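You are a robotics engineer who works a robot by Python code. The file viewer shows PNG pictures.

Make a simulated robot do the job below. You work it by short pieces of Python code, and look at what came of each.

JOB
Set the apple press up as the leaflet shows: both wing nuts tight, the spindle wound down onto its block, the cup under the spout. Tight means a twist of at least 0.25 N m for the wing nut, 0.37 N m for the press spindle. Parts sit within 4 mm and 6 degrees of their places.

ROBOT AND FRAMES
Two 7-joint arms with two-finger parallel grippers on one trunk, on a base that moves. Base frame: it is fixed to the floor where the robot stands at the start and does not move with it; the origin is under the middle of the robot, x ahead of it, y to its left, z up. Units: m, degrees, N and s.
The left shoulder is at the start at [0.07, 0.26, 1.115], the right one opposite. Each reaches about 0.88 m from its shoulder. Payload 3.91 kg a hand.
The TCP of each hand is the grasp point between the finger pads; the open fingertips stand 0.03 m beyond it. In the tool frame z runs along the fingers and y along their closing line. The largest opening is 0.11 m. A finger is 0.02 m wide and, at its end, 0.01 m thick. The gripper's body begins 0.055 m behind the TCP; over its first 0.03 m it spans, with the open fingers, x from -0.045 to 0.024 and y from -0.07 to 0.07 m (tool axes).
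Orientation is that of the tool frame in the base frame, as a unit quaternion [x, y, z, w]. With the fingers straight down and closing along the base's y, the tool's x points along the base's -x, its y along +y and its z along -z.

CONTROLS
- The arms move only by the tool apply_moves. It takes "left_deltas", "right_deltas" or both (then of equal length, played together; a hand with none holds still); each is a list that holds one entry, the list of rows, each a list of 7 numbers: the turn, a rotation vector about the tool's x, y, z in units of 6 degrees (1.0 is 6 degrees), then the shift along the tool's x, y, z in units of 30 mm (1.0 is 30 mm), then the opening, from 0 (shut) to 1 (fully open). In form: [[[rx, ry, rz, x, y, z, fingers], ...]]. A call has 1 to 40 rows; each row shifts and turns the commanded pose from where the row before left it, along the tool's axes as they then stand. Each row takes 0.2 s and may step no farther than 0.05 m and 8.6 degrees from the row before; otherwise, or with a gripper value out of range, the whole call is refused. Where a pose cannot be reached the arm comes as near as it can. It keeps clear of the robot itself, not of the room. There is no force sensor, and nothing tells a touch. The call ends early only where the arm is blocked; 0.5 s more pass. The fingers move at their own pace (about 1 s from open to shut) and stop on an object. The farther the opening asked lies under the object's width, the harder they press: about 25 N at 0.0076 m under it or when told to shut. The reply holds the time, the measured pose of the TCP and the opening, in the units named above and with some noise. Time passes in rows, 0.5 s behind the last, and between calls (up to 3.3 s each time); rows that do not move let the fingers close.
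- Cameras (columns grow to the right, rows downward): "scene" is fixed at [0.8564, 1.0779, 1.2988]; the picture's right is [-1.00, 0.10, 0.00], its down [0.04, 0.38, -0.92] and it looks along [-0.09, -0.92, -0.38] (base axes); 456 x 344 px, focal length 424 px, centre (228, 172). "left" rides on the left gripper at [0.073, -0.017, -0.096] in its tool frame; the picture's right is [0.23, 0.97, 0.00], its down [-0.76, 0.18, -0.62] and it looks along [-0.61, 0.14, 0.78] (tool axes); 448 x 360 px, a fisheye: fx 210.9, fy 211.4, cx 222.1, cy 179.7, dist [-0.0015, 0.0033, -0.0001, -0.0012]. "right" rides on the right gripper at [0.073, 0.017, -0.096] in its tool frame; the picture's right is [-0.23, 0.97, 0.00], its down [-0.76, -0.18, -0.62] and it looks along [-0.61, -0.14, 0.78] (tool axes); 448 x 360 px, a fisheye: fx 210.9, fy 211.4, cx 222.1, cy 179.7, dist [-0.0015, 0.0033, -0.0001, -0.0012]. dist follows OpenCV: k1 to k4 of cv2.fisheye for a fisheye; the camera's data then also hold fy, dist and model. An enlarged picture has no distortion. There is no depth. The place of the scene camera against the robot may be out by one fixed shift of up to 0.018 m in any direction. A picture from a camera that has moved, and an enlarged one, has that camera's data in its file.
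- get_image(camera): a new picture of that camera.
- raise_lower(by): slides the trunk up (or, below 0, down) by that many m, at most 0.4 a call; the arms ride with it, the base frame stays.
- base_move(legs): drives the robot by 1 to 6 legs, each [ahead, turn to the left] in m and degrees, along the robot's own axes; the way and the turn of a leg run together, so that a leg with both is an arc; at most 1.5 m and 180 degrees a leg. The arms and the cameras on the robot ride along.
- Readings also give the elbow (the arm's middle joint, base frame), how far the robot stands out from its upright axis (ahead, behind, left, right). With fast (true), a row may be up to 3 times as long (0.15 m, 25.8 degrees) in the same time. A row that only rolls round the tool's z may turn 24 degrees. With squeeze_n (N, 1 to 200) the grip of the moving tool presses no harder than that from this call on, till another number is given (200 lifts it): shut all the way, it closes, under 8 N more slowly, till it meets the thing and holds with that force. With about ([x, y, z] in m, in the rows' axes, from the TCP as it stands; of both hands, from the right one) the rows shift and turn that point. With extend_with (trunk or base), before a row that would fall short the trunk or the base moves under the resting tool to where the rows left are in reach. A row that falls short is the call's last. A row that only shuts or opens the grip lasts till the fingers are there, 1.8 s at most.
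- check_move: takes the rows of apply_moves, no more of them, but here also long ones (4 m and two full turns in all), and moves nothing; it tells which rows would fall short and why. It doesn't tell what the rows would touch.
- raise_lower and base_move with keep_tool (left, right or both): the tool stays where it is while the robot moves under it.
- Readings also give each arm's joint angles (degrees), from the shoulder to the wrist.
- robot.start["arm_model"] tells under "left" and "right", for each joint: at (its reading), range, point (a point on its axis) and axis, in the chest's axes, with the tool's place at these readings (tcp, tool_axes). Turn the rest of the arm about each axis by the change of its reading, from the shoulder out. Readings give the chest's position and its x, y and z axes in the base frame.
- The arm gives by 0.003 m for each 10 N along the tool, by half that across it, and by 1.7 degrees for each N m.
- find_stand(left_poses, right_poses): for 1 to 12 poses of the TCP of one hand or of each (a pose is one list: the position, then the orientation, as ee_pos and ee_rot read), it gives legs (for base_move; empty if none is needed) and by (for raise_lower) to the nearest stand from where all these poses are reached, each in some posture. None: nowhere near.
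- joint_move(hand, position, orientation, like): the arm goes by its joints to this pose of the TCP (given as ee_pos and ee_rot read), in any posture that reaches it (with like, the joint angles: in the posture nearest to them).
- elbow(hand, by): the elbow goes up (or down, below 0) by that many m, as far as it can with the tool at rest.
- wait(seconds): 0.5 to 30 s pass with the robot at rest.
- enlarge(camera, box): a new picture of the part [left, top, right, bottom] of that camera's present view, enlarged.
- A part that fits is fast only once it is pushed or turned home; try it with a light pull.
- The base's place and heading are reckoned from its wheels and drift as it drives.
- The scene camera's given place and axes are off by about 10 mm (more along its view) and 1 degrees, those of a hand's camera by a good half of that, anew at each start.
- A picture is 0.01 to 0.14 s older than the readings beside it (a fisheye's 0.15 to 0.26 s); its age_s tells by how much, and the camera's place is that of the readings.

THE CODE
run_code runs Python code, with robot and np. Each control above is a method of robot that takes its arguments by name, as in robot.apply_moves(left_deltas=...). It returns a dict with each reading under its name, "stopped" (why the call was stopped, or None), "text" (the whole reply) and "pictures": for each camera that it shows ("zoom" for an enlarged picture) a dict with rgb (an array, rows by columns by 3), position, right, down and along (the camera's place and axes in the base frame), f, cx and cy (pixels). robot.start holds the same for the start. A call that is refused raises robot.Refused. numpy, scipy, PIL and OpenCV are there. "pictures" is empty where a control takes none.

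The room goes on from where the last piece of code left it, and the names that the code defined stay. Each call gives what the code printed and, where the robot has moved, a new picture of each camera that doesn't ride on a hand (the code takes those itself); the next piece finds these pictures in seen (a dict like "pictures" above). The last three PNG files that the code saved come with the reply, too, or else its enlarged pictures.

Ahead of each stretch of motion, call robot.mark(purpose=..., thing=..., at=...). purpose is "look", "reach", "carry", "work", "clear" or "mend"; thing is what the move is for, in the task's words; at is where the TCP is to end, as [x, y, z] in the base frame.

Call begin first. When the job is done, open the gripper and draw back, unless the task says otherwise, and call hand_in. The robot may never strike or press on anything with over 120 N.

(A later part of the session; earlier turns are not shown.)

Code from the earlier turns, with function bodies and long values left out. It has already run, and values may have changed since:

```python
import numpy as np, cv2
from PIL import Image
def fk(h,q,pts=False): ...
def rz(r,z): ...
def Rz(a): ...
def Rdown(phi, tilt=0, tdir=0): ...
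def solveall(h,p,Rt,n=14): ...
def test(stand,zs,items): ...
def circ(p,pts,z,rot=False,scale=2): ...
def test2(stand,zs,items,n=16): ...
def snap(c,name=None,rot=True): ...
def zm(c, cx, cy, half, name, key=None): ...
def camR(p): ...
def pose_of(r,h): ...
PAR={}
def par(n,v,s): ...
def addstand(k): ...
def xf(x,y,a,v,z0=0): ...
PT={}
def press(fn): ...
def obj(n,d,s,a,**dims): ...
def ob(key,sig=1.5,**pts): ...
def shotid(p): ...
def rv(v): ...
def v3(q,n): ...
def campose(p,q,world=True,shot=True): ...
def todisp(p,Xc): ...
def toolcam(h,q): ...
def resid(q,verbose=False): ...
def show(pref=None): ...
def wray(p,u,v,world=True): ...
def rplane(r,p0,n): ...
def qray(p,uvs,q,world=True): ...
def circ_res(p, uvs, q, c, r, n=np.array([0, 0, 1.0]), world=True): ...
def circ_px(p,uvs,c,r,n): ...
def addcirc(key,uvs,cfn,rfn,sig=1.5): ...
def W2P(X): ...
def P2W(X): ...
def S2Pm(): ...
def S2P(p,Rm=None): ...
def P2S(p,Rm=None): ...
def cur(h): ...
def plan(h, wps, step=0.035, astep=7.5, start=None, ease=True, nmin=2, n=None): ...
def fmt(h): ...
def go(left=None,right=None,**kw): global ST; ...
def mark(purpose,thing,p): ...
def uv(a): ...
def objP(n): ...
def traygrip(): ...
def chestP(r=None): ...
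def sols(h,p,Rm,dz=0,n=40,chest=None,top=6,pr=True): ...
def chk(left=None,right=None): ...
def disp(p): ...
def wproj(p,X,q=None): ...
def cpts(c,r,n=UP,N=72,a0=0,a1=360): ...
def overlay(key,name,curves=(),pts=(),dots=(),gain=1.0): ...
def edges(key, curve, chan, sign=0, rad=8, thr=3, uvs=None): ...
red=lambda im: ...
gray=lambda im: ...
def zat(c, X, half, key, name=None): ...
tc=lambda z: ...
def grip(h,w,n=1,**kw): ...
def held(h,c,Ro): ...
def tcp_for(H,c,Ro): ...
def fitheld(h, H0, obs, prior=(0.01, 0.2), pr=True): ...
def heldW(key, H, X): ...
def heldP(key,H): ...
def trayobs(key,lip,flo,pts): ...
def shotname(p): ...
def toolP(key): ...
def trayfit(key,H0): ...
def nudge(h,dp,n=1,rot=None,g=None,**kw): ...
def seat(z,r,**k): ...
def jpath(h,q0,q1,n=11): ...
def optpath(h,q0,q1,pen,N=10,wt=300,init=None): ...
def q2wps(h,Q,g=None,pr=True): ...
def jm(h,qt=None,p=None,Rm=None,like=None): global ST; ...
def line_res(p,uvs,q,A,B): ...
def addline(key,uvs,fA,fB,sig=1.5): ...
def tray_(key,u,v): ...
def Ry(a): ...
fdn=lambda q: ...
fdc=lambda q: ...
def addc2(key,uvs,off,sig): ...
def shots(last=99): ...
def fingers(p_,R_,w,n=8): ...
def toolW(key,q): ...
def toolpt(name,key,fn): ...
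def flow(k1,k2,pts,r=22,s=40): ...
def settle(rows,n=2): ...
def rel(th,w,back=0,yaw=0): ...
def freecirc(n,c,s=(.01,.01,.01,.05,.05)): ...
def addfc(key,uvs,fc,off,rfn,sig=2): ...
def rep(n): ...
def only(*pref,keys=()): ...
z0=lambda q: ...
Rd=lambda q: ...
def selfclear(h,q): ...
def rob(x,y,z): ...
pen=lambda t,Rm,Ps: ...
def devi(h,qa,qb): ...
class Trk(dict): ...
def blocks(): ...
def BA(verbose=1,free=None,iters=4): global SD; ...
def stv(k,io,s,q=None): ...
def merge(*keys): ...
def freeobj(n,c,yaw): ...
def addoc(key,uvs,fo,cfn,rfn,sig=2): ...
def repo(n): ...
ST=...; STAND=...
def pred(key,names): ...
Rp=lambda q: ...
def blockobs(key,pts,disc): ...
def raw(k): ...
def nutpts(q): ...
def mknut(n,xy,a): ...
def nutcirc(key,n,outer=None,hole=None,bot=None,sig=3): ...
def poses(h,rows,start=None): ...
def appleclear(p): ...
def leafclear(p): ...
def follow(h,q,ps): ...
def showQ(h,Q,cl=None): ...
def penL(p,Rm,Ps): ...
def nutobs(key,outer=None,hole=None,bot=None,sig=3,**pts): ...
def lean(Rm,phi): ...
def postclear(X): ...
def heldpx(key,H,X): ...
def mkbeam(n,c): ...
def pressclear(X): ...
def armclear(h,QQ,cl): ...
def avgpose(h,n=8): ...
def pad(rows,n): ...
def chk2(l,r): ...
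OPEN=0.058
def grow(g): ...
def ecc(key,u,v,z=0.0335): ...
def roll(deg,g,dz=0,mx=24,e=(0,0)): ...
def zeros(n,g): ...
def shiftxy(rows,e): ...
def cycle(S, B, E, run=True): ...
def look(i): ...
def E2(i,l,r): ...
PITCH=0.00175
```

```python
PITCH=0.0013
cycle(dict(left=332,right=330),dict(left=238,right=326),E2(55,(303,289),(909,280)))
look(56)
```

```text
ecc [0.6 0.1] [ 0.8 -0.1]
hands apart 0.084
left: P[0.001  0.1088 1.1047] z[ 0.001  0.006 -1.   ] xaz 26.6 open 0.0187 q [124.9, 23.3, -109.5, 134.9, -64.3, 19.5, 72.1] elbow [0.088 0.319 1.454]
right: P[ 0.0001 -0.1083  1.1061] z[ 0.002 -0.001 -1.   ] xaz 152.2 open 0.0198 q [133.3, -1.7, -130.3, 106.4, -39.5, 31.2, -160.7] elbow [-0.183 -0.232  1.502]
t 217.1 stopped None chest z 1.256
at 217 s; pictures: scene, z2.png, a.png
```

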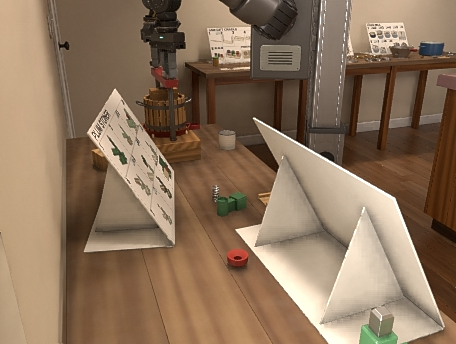

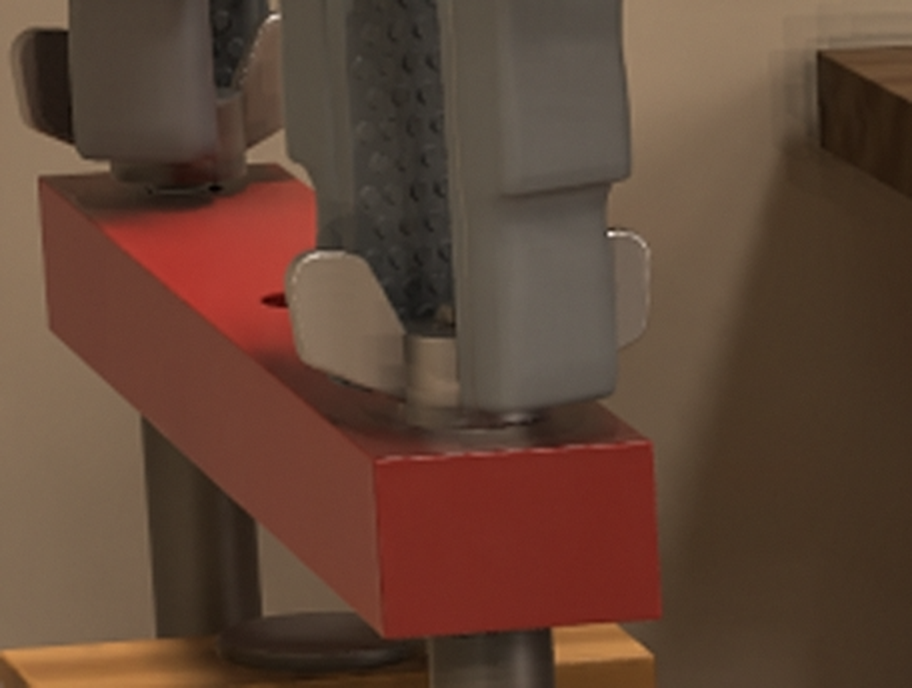

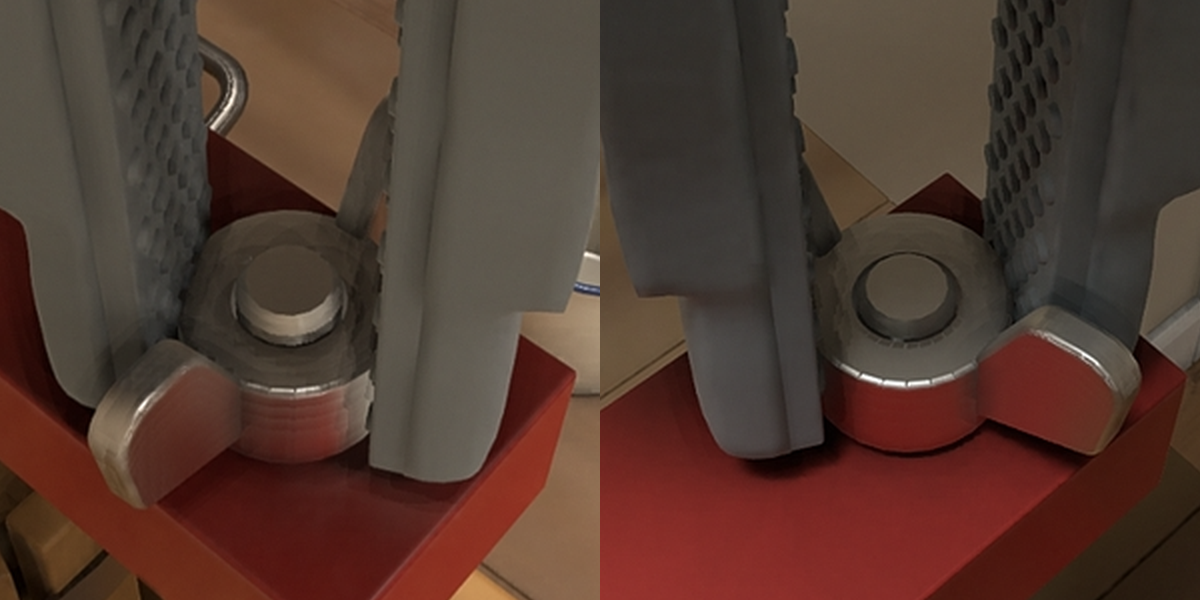

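```python
def yaw(h):
    Rm=cur(h)[1];return np.degrees(np.arctan2(Rm[1,0],Rm[0,0]))
def wrap(a): return (a+180)%360-180
TW={}
def tstart(h): TW[h]=dict(y=yaw(h),j=ST[h+'_joint angles'][6],s=0)
def tlag(h):
    t=TW[h];sg=-1 if h=='left' else 1
    print(h,'turned',t['s'],'lag yaw %.2f'%wrap(yaw(h)-(t['y']-t['s'])),'lag j7 %.1f'%(t['s']-sg*(ST[h+'_joint angles'][6]-t['j'])))
def tstep(h,deg,mx=20,dz=0,e=(0,0),**kw):
    go(**{h:settle(roll(deg,0,dz,mx,e))},fast=True,**kw);TW[h]['s']+=deg;tlag(h)
tstart('left');eL=E2(56,(288,300),(909,299))
mark('work','first wing nut',[0,0.1079,1.104])
tstep('left',60,e=eL['left']);look(57)
```

```text
ecc [-0.8  0.4] [ 0.3 -0.2]
left: P[0.0009 0.1076 1.1031] z[ 0.006  0.004 -1.   ] xaz -33.3 open 0.0187 q [124.5, 23.5, -108.5, 135.2, -65.1, 19.2, 12.5] elbow [0.089 0.319 1.451]
t 218.2 stopped None chest z 1.2548
left turned 60 lag yaw 0.11 lag j7 0.4
at 218 s; pictures: scene, z2.png, a.png
```

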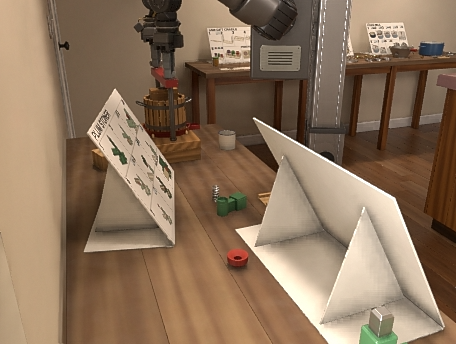

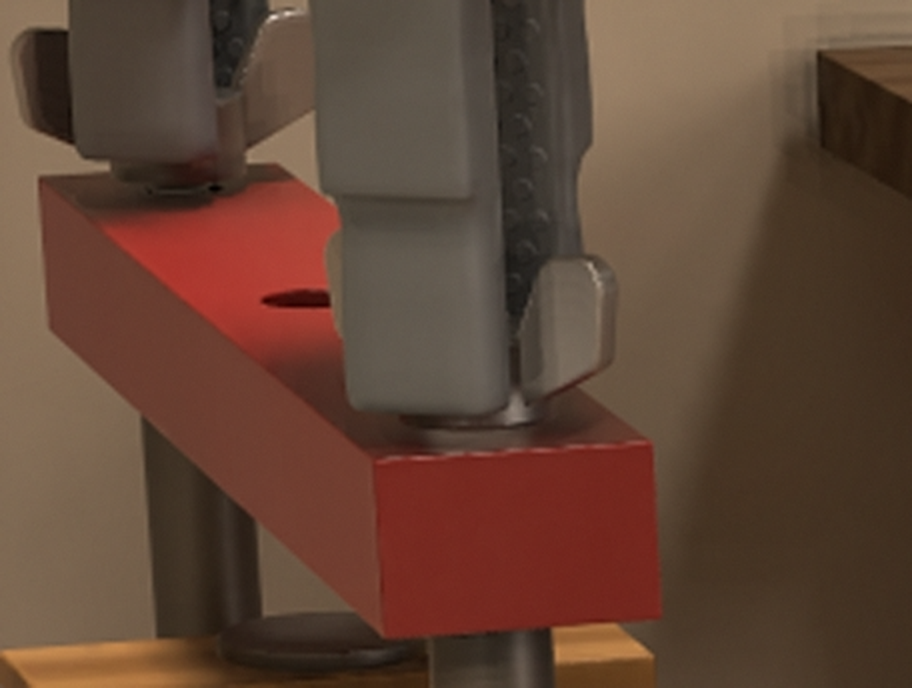

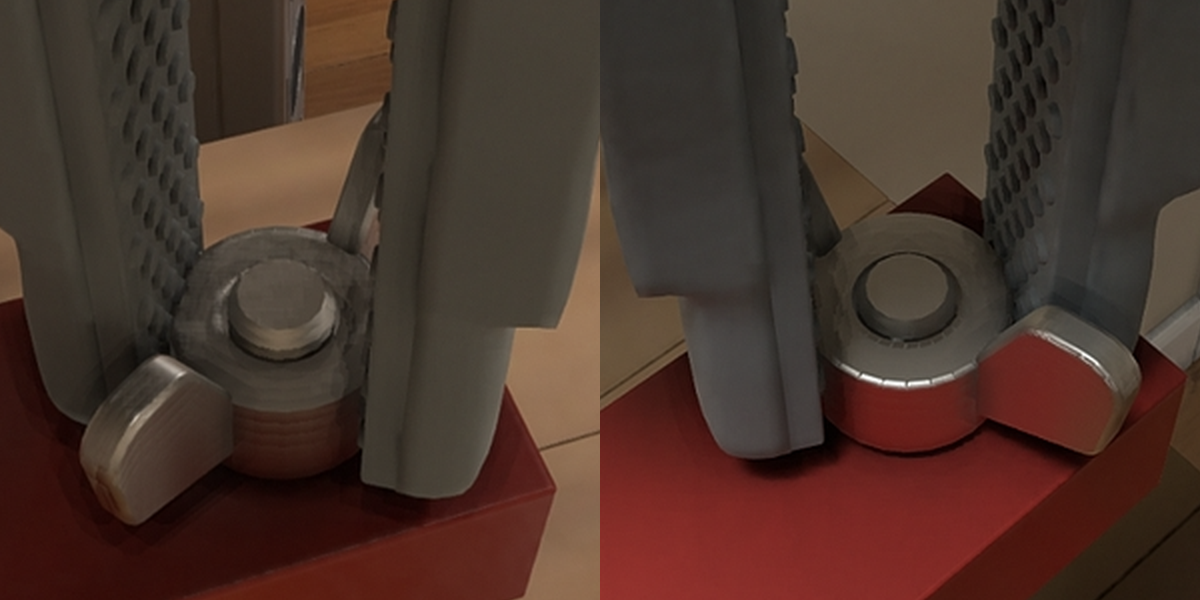

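```python
tstep('left',58,e=eL['left']);look(58)
```

```text
left: P[-0.0002  0.107   1.1038] z[ 0.004 -0.002 -1.   ] xaz -91.5 open 0.0187 q [123.8, 23.7, -108.0, 135.3, -65.4, 18.8, -45.6] elbow [0.09  0.317 1.447]
t 219.3 stopped None chest z 1.2563
left turned 118 lag yaw -0.05 lag j7 0.3
at 219 s; pictures: scene, z2.png, a.png
```

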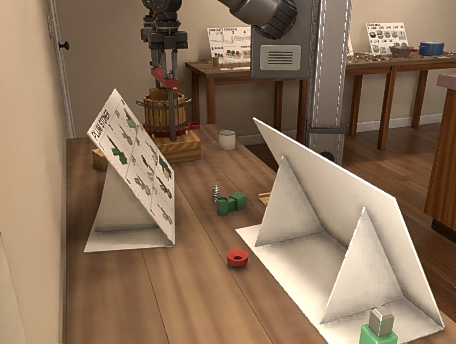

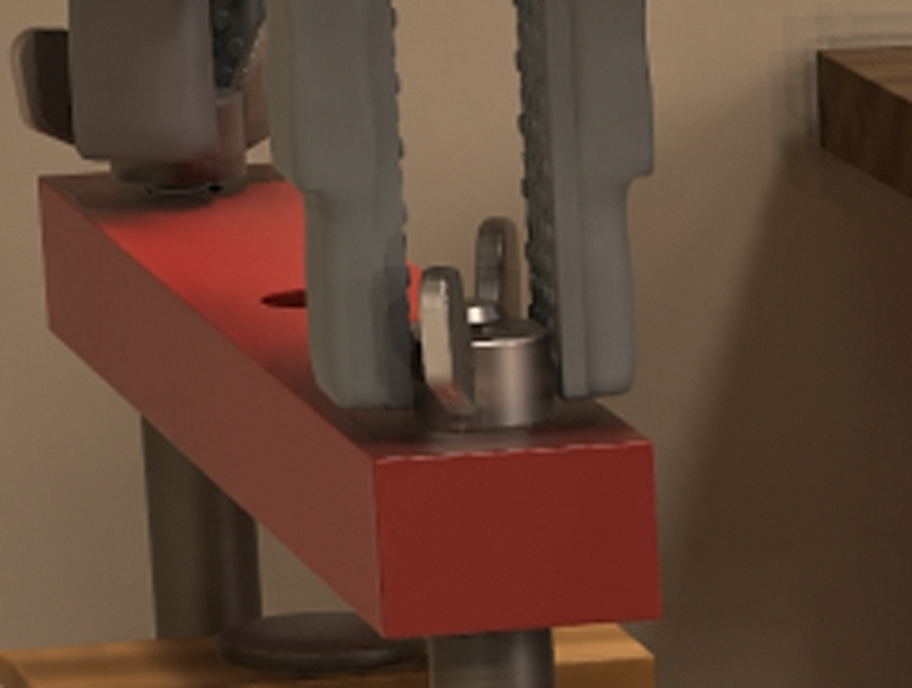

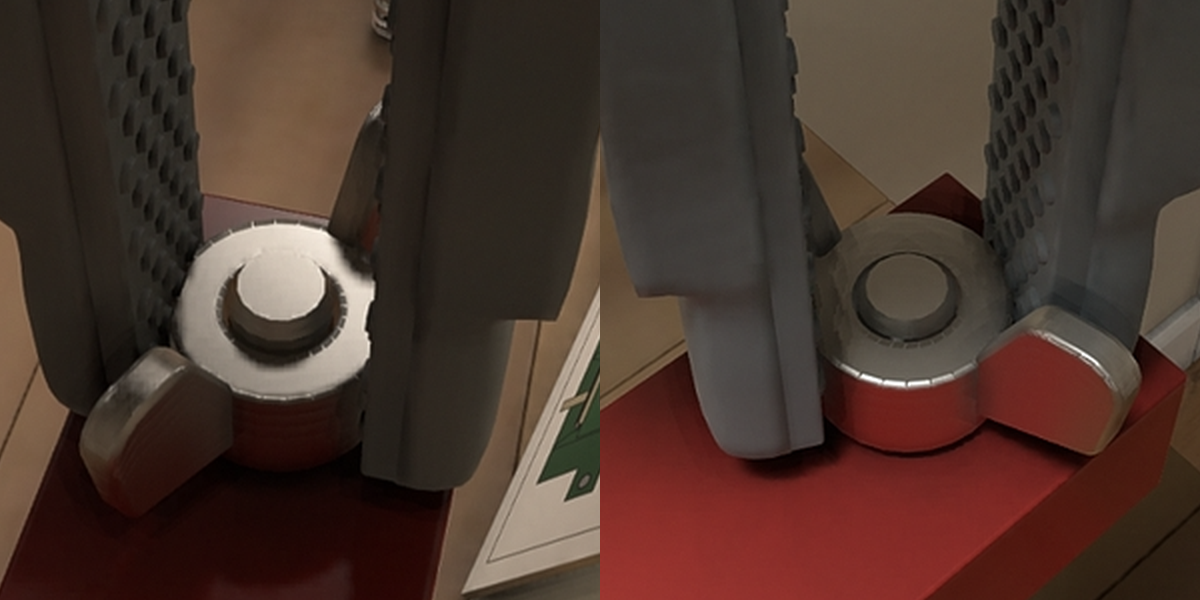

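```python
CB=np.array([[0.075,0,-0.1],[0.09,0,-0.11],[0.05,0,-0.125],[0.0,0.055,-0.08],[0,-0.055,-0.08],[-0.03,0,-0.08]])
def apart(l,r):
    n=max(len(l),len(r))
    return round(min(min(np.linalg.norm((p+Rm@(a+[0,-0.017*(a[0]>0.04),0]))-(p2+R2@(b+[0,0.017*(b[0]>0.04),0]))) for a in CB for b in CB) for (p,Rm),(p2,R2) in zip(poses('left',pad(l,n)),poses('right',pad(r,n)))),3)
rl=roll(116,0,0.0002,20,eL['left']);rr=zeros(2,0)+roll(326,0,0.001,24,eL['right'])
d=apart(rl,rr);print(d)
if d>0.07:
    mark('work','wing nuts',[0,0.1079,1.104])
    go(left=settle(rl),right=settle(rr),fast=True);TW['left']['s']+=116;tlag('left');look(59)
```

```text
0.079
left: P[-0.0006  0.1079  1.1031] z[-0.001  0.003 -1.   ] xaz 152.2 open 0.0187 q [123.4, 23.9, -107.2, 135.2, -66.2, 19.5, -162.0] elbow [0.094 0.318 1.443]
right: P[ 0.0005 -0.1085  1.1056] z[-0.004 -0.002 -1.   ] xaz -174.2 open 0.0198 q [117.7, 5.4, -106.2, 103.0, -70.8, 24.0, 156.8] elbow [-0.149 -0.287  1.424]
t 223.0 stopped None chest z 1.256
left turned 234 lag yaw -0.34 lag j7 -0.1
at 223 s; pictures: scene, z2.png, a.png
```

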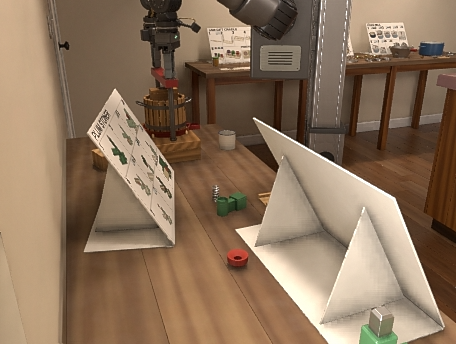

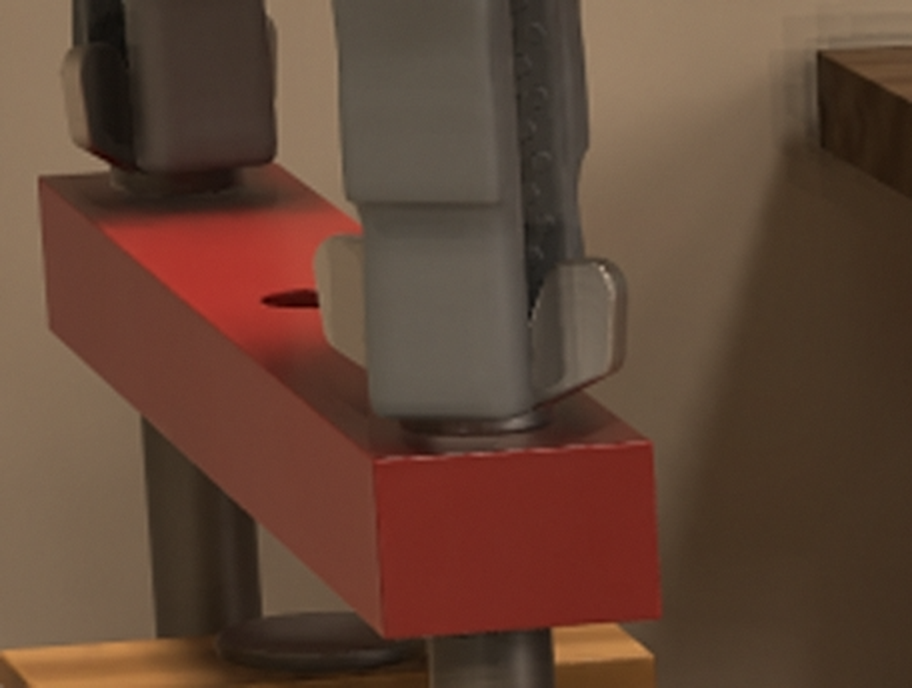

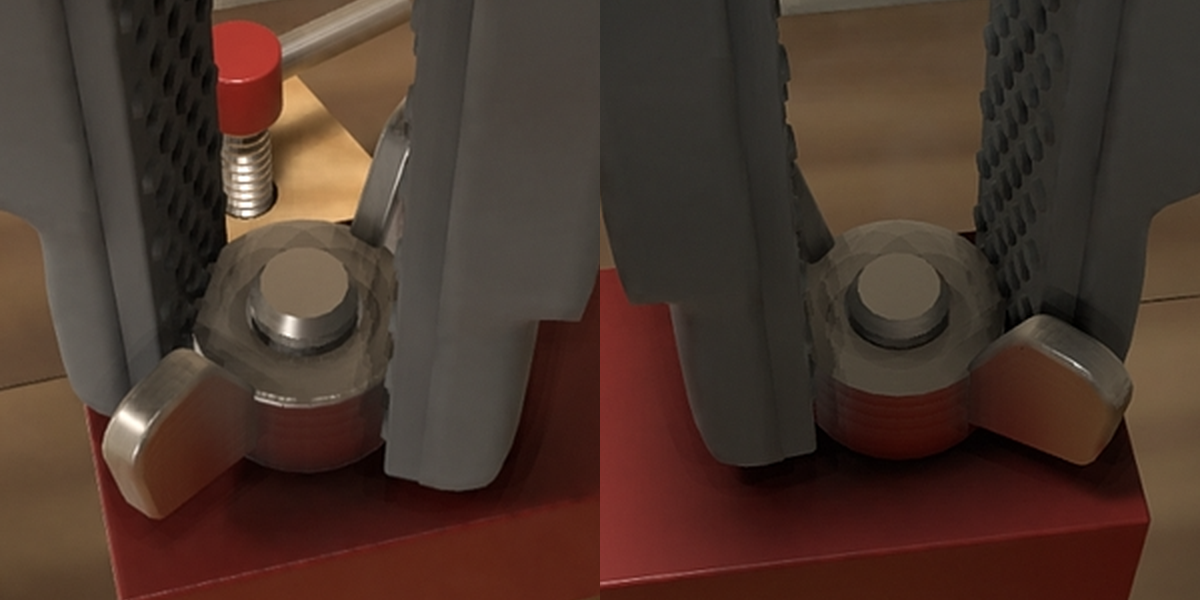

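```python
E=E2(59,(304,303),(900,300))
rl=grow(OPEN)+zeros(3,OPEN)+shiftxy(roll(-178,OPEN),E['left'])+zeros(1,OPEN)+grow(0)
rr=grow(OPEN)+shiftxy(roll(-243,OPEN),E['right'])+zeros(1,OPEN)+grow(0)
print(len(rl),len(rr));d=apart(rl,rr);print(d)
if d<0.07:
    rl=grow(OPEN)+shiftxy(roll(-178,OPEN),E['left'])+zeros(4,OPEN)+grow(0);d=apart(rl,rr);print(d)
if d>0.07: go(left=rl,right=rr,fast=True);look(60)
```

```text
ecc [-1.3  0.5] [-0.5 -0.3]
14 14
0.075
left: P[-0.0005  0.1079  1.105 ] z[ 0.002 -0.001 -1.   ] xaz -29.5 open 0.0187 q [124.7, 23.4, -109.1, 135.1, -64.5, 19.2, 16.3] elbow [0.087 0.317 1.452]
right: P[ 0.0003 -0.1073  1.106 ] z[ 0.002  0.001 -1.   ] xaz 69.1 open 0.0189 q [131.8, -0.9, -128.4, 106.0, -42.1, 30.8, -78.6] elbow [-0.175 -0.235  1.494]
t 227.0 stopped None chest z 1.2566
at 227 s; pictures: scene, z2.png, a.png
```

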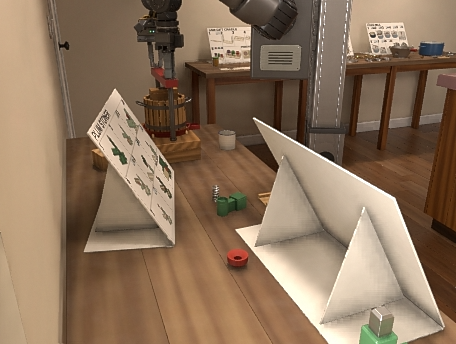

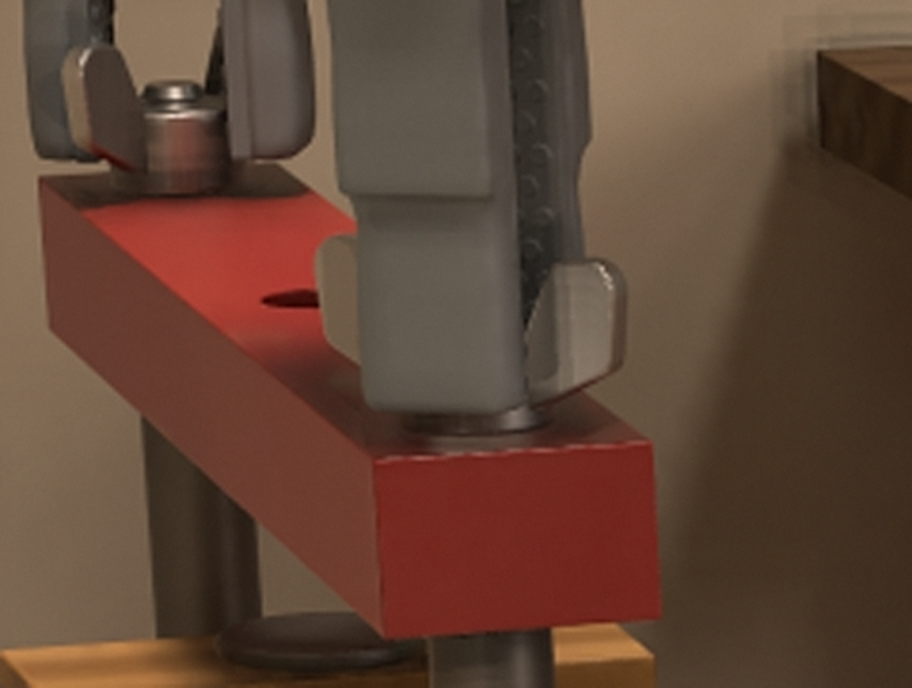

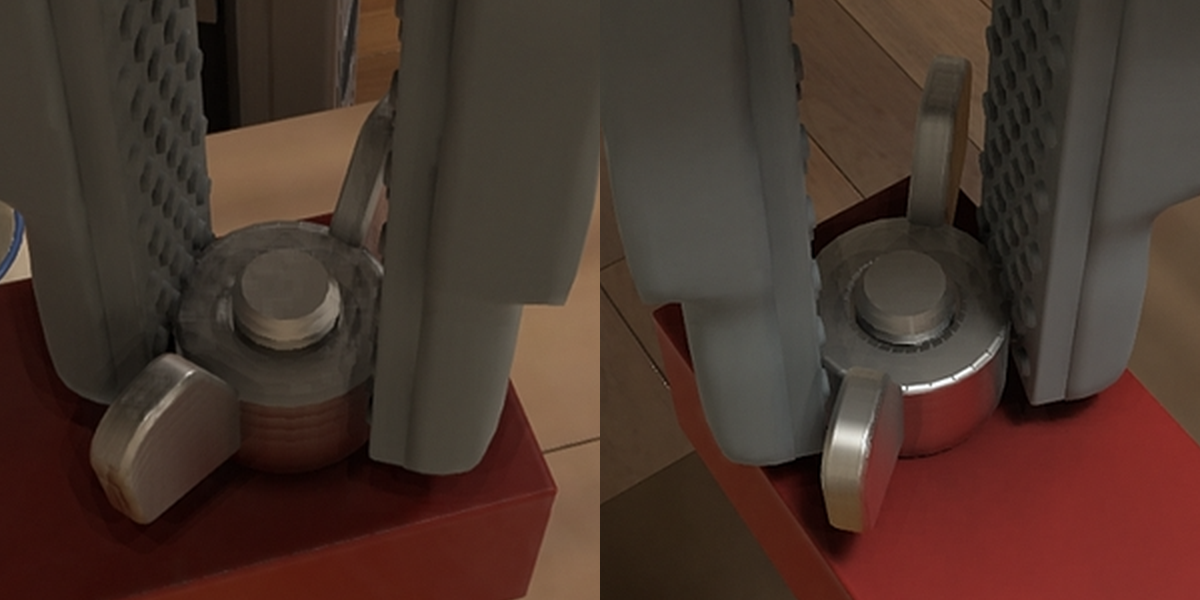

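```python
E=E2(60,(287,303),(909,302))
tstart('left');tstart('right')
rl=zeros(3,0)+roll(45,0,0.0003,9,E['left']);rr=roll(240,0,0.001,24,E['right'])
d=apart(rl,rr);print(d)
if d>0.07:
    go(left=settle(rl),right=settle(rr),fast=True);TW['left']['s']+=45;TW['right']['s']+=240;tlag('left');tlag('right');look(61)
```

```text
ecc [0.4 0.1] [-0.3 -0.4]
0.098
left: P[-0.0002  0.108   1.105 ] z[-0.     0.003 -1.   ] xaz -74.0 open 0.019 q [124.5, 23.6, -108.9, 135.1, -64.6, 19.3, -28.5] elbow [0.09  0.317 1.45 ]
right: P[-0.0016 -0.1074  1.1045] z[ 0.006 -0.002 -1.   ] xaz -170.9 open 0.019 q [117.2, 5.7, -105.7, 103.4, -71.2, 23.2, 153.7] elbow [-0.15  -0.289  1.422]
t 229.7 stopped None chest z 1.2565
left turned 45 lag yaw 0.47 lag j7 0.2
right turned 240 lag yaw 0.00 lag j7 7.7
at 230 s; pictures: scene, z2.png, a.png
```

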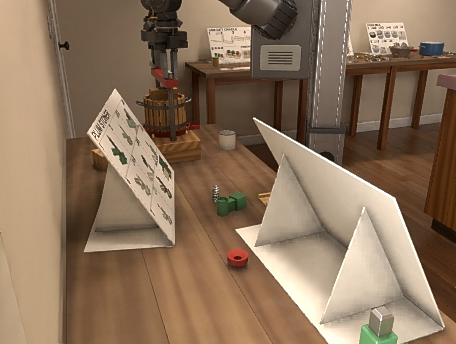

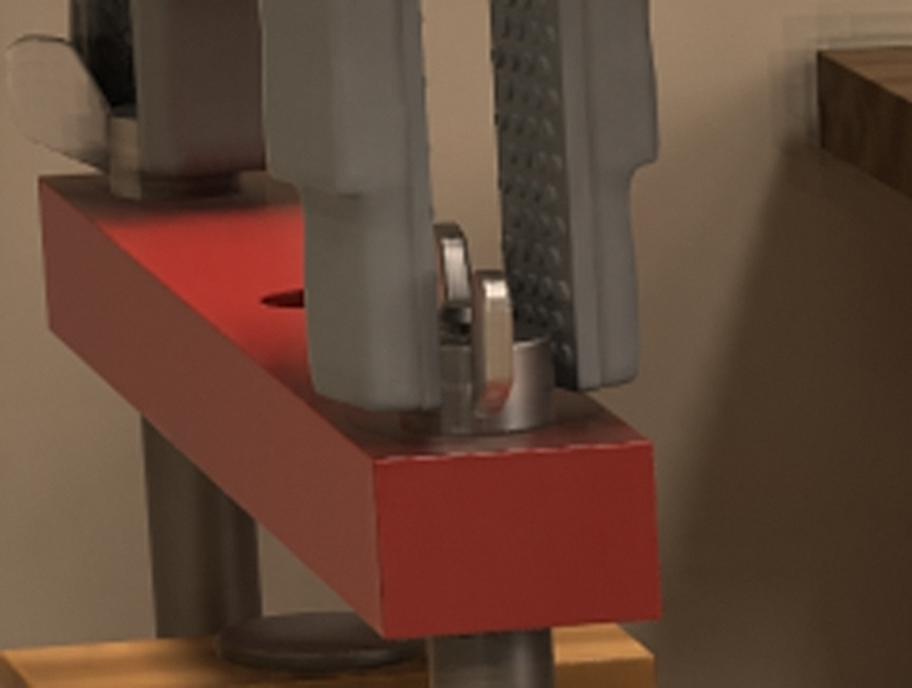

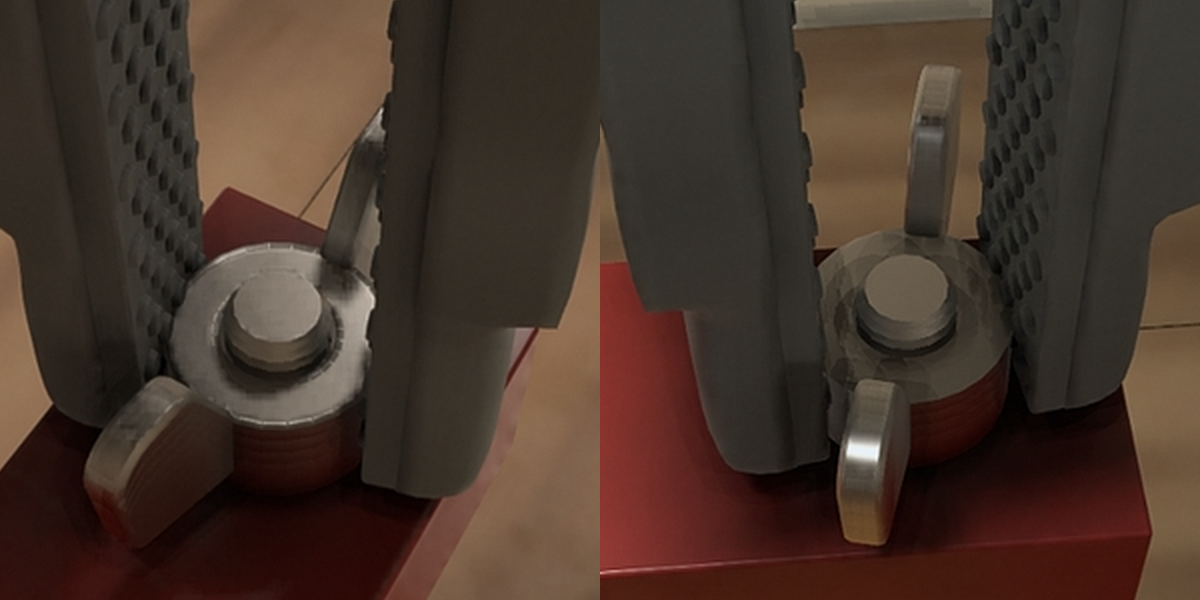

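```python
def yawpic(h,n=6):
    o=[]
    for _ in range(n):
        p=dict(robot.get_image(camera=h)['pictures'][h]);p['cam']=h;p['stand']=STAND
        t,Rc=campose(p,PAR,shot=False);tc,Rcam=toolcam(h,PAR);Rt=Rz(-np.degrees(PAR['pa']))@Rc@Rcam.T;o.append(np.degrees(np.arctan2(Rt[1,0],Rt[0,0])))
    return np.array(o)
print(np.round(yawpic('left'),3),yaw('left'));print(np.round(yawpic('right'),3),yaw('right'))
p=robot.get_image(camera='left')['pictures']['left'];print({k:v for k,v in p.items() if k!='rgb'})
def yawfk(h):
    c,C=chestP();t,Rt=fk(h,np.array(ST[h+'_joint angles']))[:2];Rm=C@Rt;return np.degrees(np.arctan2(Rm[1,0],Rm[0,0]))
print(yawfk('left'),yawfk('right'));print(ST['text'])
```

```text
[-74.033 -74.033 -74.033 -74.033 -74.033 -74.033] -74.04139053411883
[-171.015 -171.015 -171.015 -171.015 -171.015 -171.015] -170.88964628485954
{'position': array([ 0.9628, -0.2847,  1.199 ]), 'right': array([-0.7139, -0.7002, -0.0013]), 'down': array([-0.5476,  0.5573,  0.6242]), 'along': array([-0.4363,  0.4463, -0.7813]), 'f': 210.9, 'cx': 222.1, 'cy': 179.7, 'fy': 211.4, 'dist': array([-0.0015,  0.0033, -0.0001, -0.0012]), 'model': 'fisheye', 'age_s': 0.204}
-74.10142668879018 -170.93196935141117
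time: 229.7
left_ee_pos: [0.9105, -0.2295, 1.105]
left_ee_rot: [0.872, -0.49, -0.001, -0.001]
left_opening: 0.019
left_joint angles: [124.5, 23.6, -108.9, 135.1, -64.6, 19.3, -28.5]
left_elbow: [0.9423, -0.0036, 1.4497]
right_ee_pos: [0.9662, -0.4376, 1.1045]
right_ee_rot: [-0.212, 0.977, -0.001, 0.003]
right_opening: 0.019
right_joint angles: [117.2, 5.7, -105.7, 103.4, -71.2, 23.2, 153.7]
right_elbow: [0.8712, -0.6524, 1.4216]
left joints allow a turn about the tool's z of: [140.0, -200.0]
right joints allow a turn about the tool's z of: [20.0, -340.0]
trunk travel left (down, up): [-0.766, 0.174]
robot x, y, heading: [0.5106, -0.32, -9.5]
stands out: [0.522, 0.284, 0.458, 0.335]
chest position: [0.5107, -0.3219, 1.2565]
chest axes: [[0.9858, -0.168, -0.0001], [0.168, 0.9858, 0.0006], [0.0, -0.0006, 1.0]]
at 230 s; pictures: none, as the robot has not moved
```

```python
def tlag(h):
    t=TW[h];c=t['y']-t['s'];print(h,'turned',t['s'],'lag: pose %.2f  joints %.2f  picture %.2f'%(wrap(yaw(h)-c),wrap(yawfk(h)-c),wrap(yawpic(h,1)[0]-c)))
TW['left']['y']=120.47-150
mark('work','first wing nut',[0,0.1079,1.104])
tstep('left',12,6);look(62)
```

```text
left: P[-0.      0.1081  1.105 ] z[-0.004  0.002 -1.   ] xaz -86.2 open 0.019 q [124.1, 23.8, -108.4, 135.1, -65.1, 19.4, -40.5] elbow [0.089 0.318 1.45 ]
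t 230.6 stopped None chest z 1.2565
left turned 57 lag: pose 0.37  joints 0.51  picture 0.48
at 231 s; pictures: scene, z2.png, a.png
```

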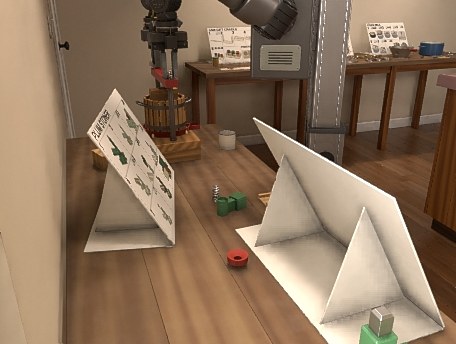

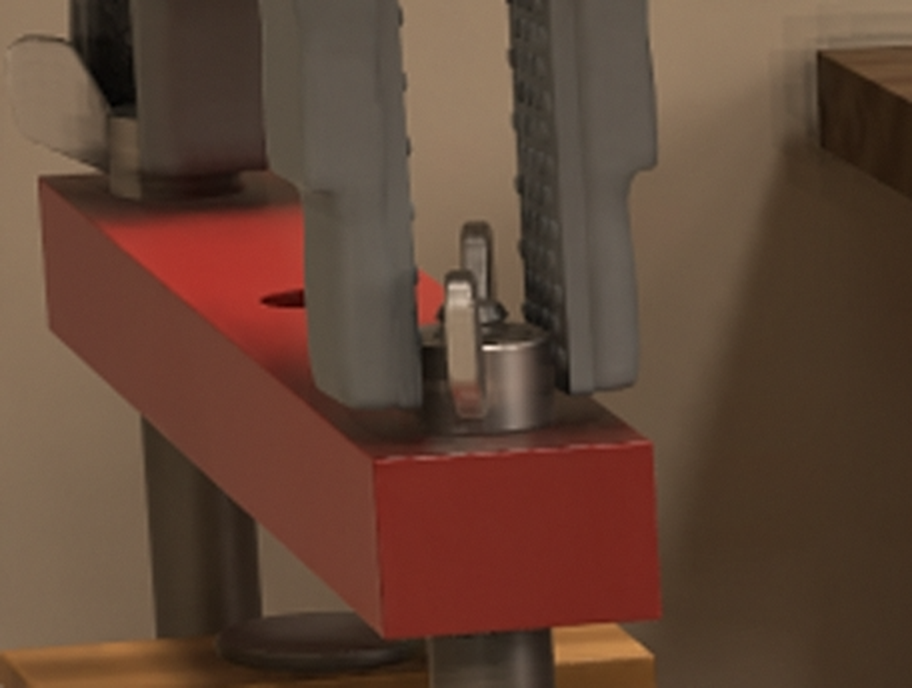

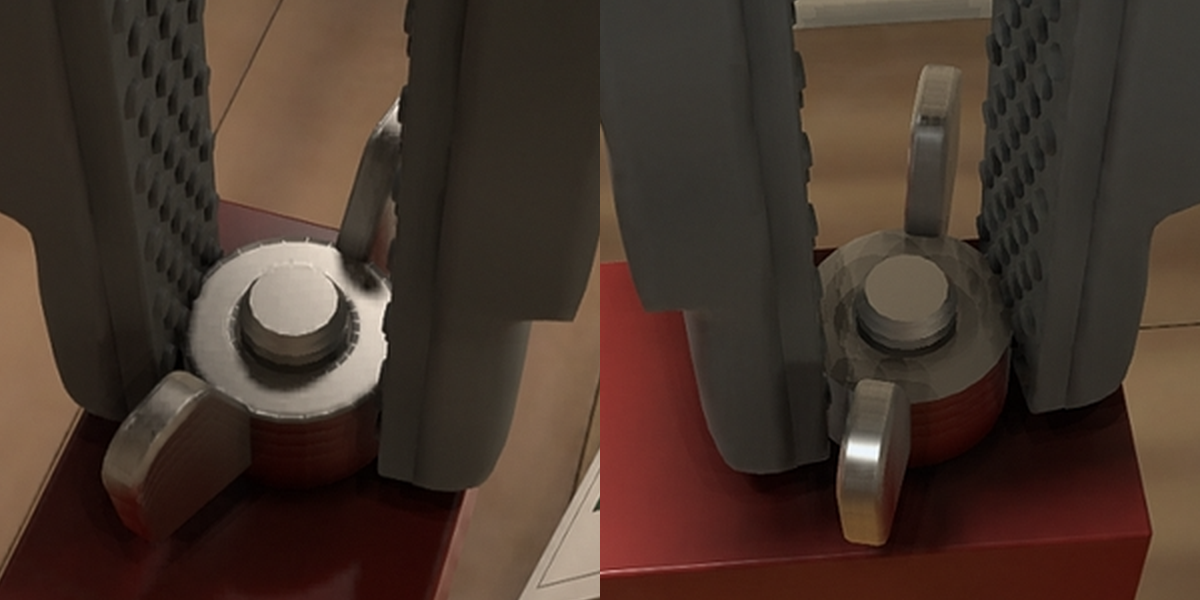

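```python
tstep('left',24,8);look(63)
```

```text
left: P[0.0001 0.1084 1.1036] z[-0.002  0.008 -1.   ] xaz -110.4 open 0.0201 q [124.4, 23.7, -108.2, 134.9, -65.4, 20.0, -65.0] elbow [0.088 0.318 1.449]
t 231.7 stopped None chest z 1.2536
left turned 81 lag: pose 0.12  joints 0.09  picture 0.22
at 232 s; pictures: scene, z2.png, a.png
```

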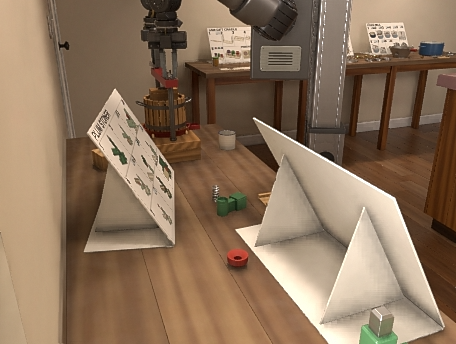

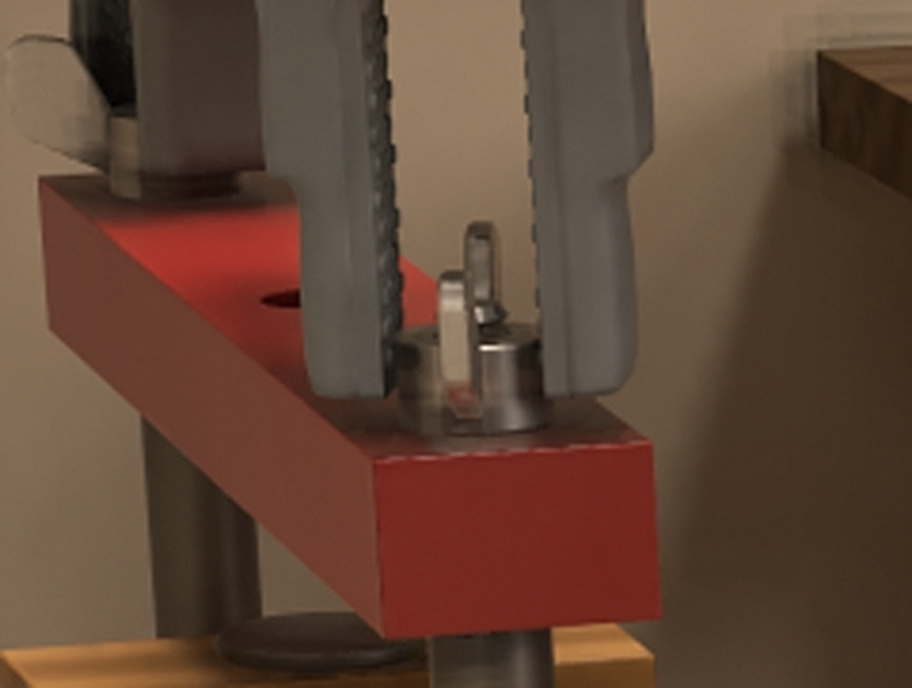

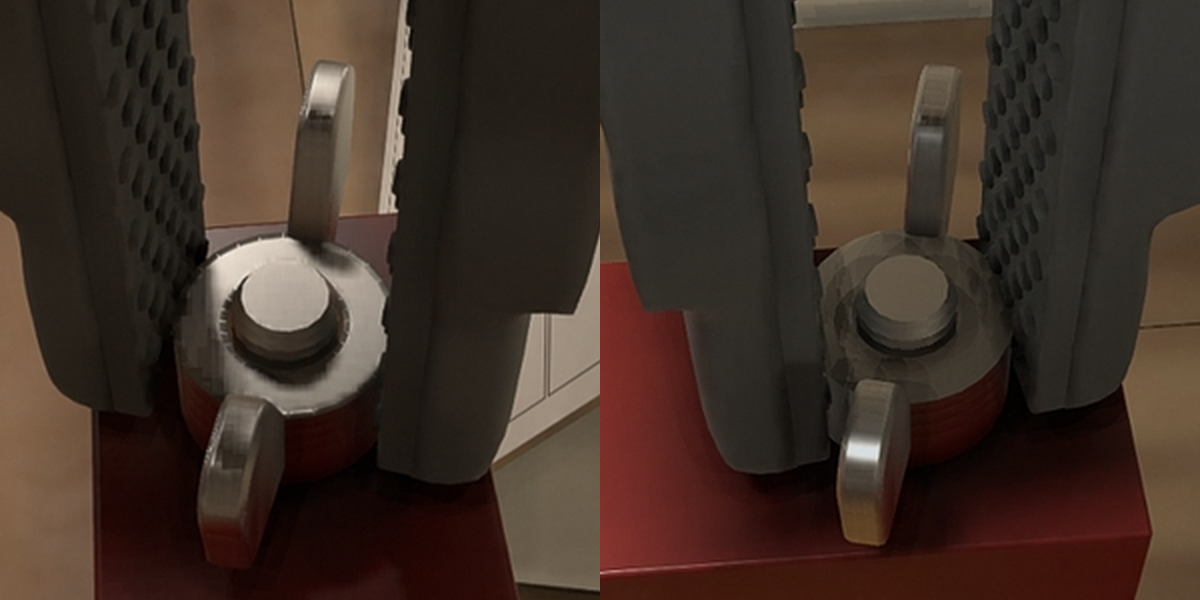

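```python
tstep('left',36,9);look(64)
```

```text
left: P[0.0005 0.1085 1.1036] z[ 0.008  0.003 -1.   ] xaz -146.2 open 0.0201 q [123.9, 23.8, -107.7, 135.2, -66.0, 19.3, -100.4] elbow [0.09  0.318 1.448]
t 233.0 stopped None chest z 1.2558
left turned 117 lag: pose 0.34  joints 0.45  picture 0.48
at 233 s; pictures: scene, z2.png, a.png
```

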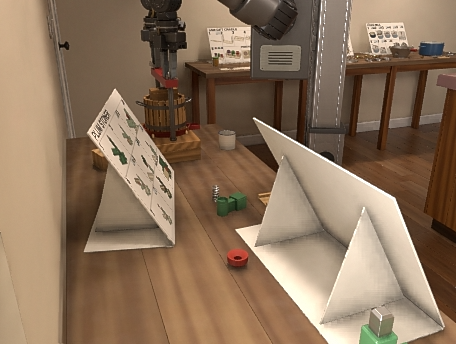

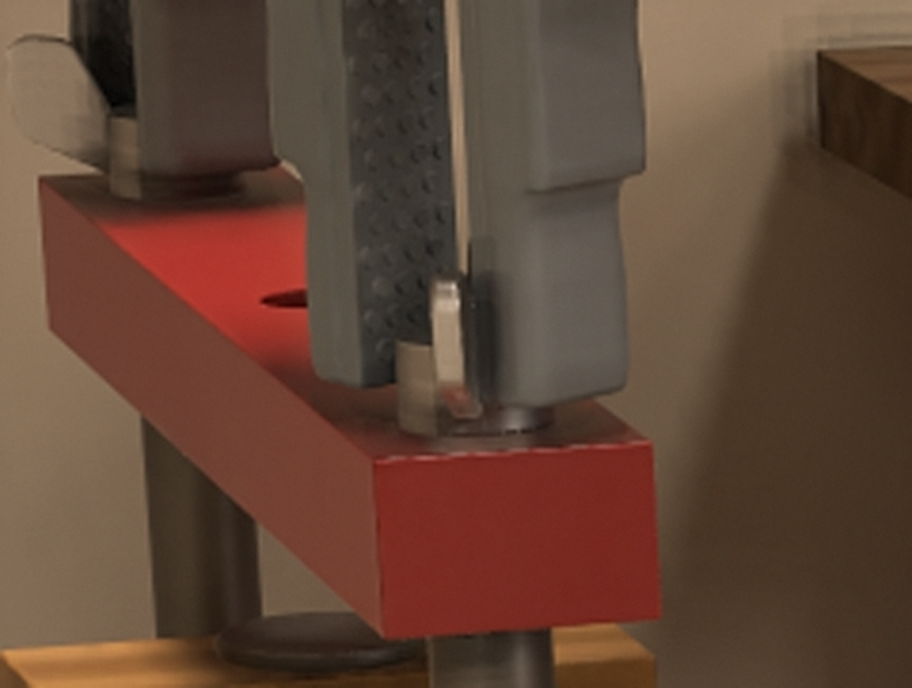

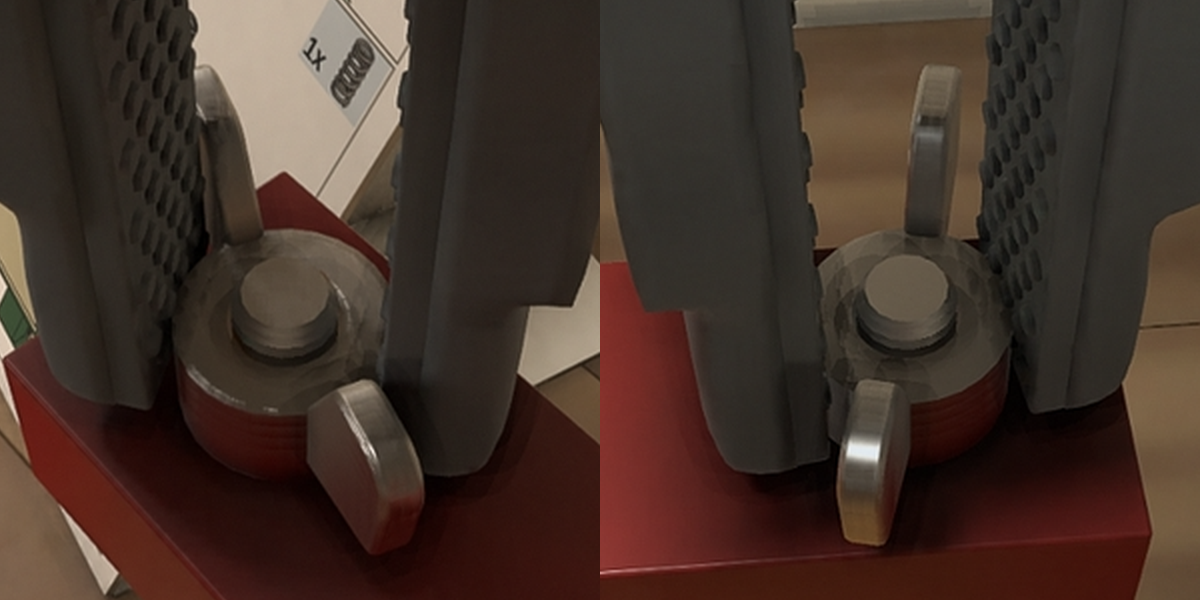

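```python
def lagof(h):
    t=TW[h];c=t['y']-t['s'];return np.mean([wrap(yaw(h)-c),wrap(yawfk(h)-c),wrap(yawpic(h,1)[0]-c)])
for d in (8,4,4,4):
    tstep('left',d,4)
    if lagof('left')>0.85 or ST['left_opening']>0.0212: break
look(65)
```

```text
left: P[0.0005 0.1084 1.1036] z[ 0.004  0.004 -1.   ] xaz -154.2 open 0.0201 q [123.6, 23.9, -107.4, 135.0, -66.3, 19.4, -108.6] elbow [0.091 0.318 1.448]
t 233.9 stopped None chest z 1.2557
left turned 125 lag: pose 0.37  joints 0.46  picture 0.47
left: P[0.0005 0.1083 1.1036] z[ 0.006  0.002 -1.   ] xaz -158.0 open 0.02 q [123.5, 23.9, -107.2, 135.1, -66.4, 19.4, -112.4] elbow [0.09  0.318 1.444]
t 234.6 stopped None chest z 1.2557
left turned 129 lag: pose 0.50  joints 0.51  picture 0.48
left: P[0.0004 0.1083 1.1036] z[ 0.006  0.    -1.   ] xaz -161.8 open 0.02 q [124.2, 23.8, -108.0, 135.2, -65.6, 19.4, -116.2] elbow [0.089 0.319 1.451]
t 235.3 stopped None chest z 1.2549
left turned 133 lag: pose 0.76  joints 0.68  picture 0.68
left: P[0.0004 0.1083 1.1036] z[ 0.008  0.002 -1.   ] xaz -165.8 open 0.02 q [124.1, 23.8, -107.7, 135.3, -65.8, 19.3, -120.1] elbow [0.091 0.319 1.448]
t 236.0 stopped None chest z 1.2549
left turned 137 lag: pose 0.70  joints 0.60  picture 0.73
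at 236 s; pictures: scene, z2.png, a.png
```

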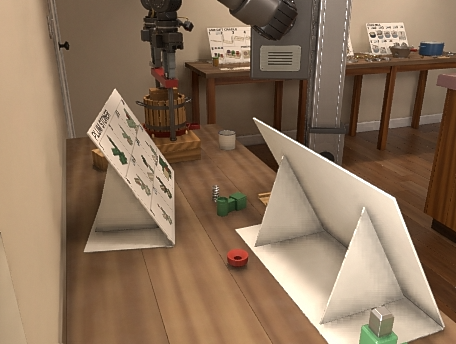

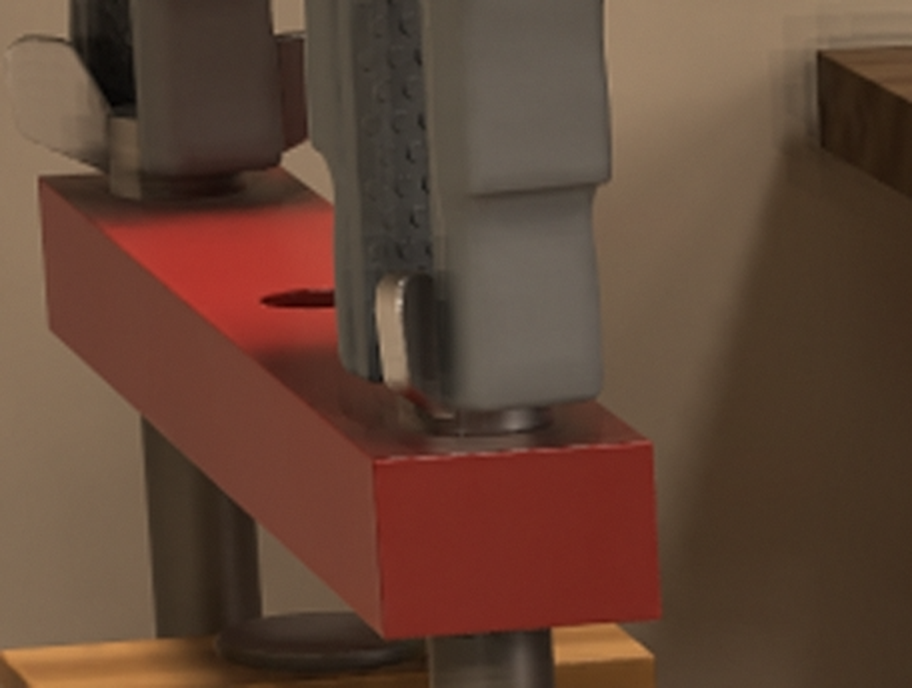

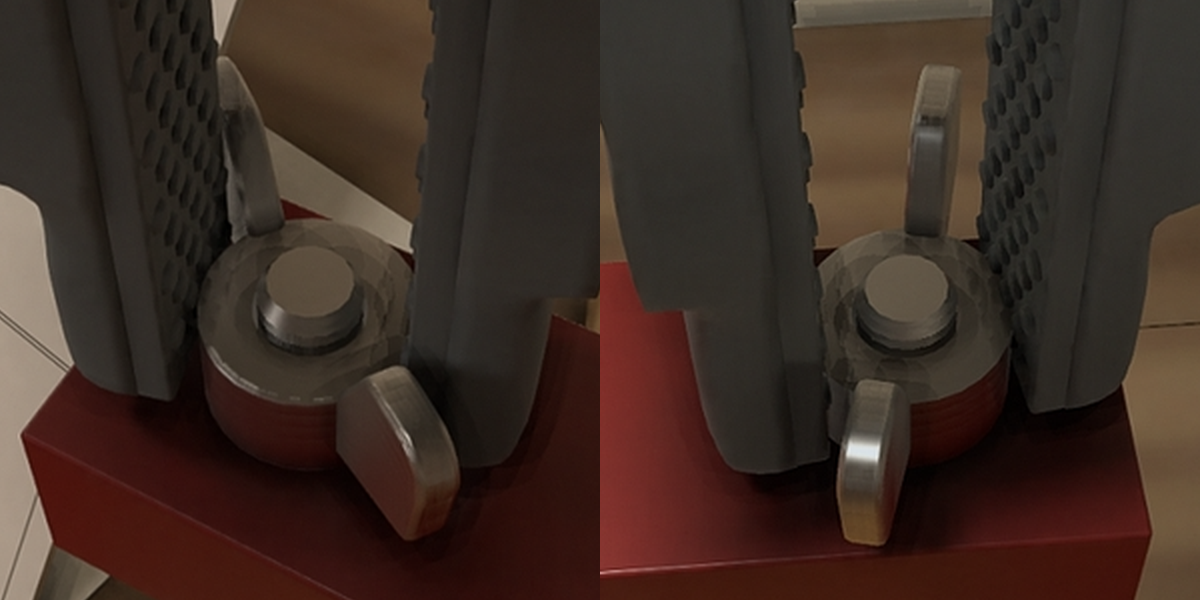

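```python
for d in (10,8,8):
    tstep('left',d,5)
    if lagof('left')>0.9 or ST['left_opening']>0.0212: break
look(66)
```

```text
left: P[0.0006 0.1081 1.1036] z[ 0.002  0.002 -1.   ] xaz -175.8 open 0.02 q [123.7, 24.1, -107.4, 135.1, -66.1, 19.5, -130.3] elbow [0.092 0.318 1.446]
t 236.9 stopped None chest z 1.2549
left turned 147 lag: pose 0.72  joints 0.78  picture 0.77
left: P[0.0004 0.1082 1.1036] z[ 0.004 -0.003 -1.   ] xaz 176.3 open 0.0201 q [123.5, 24.1, -106.9, 135.3, -66.5, 19.2, -137.8] elbow [0.09  0.319 1.445]
t 237.8 stopped None chest z 1.2549
left turned 155 lag: pose 0.86  joints 0.99  picture 1.04
at 238 s; pictures: scene, z2.png, a.png
```

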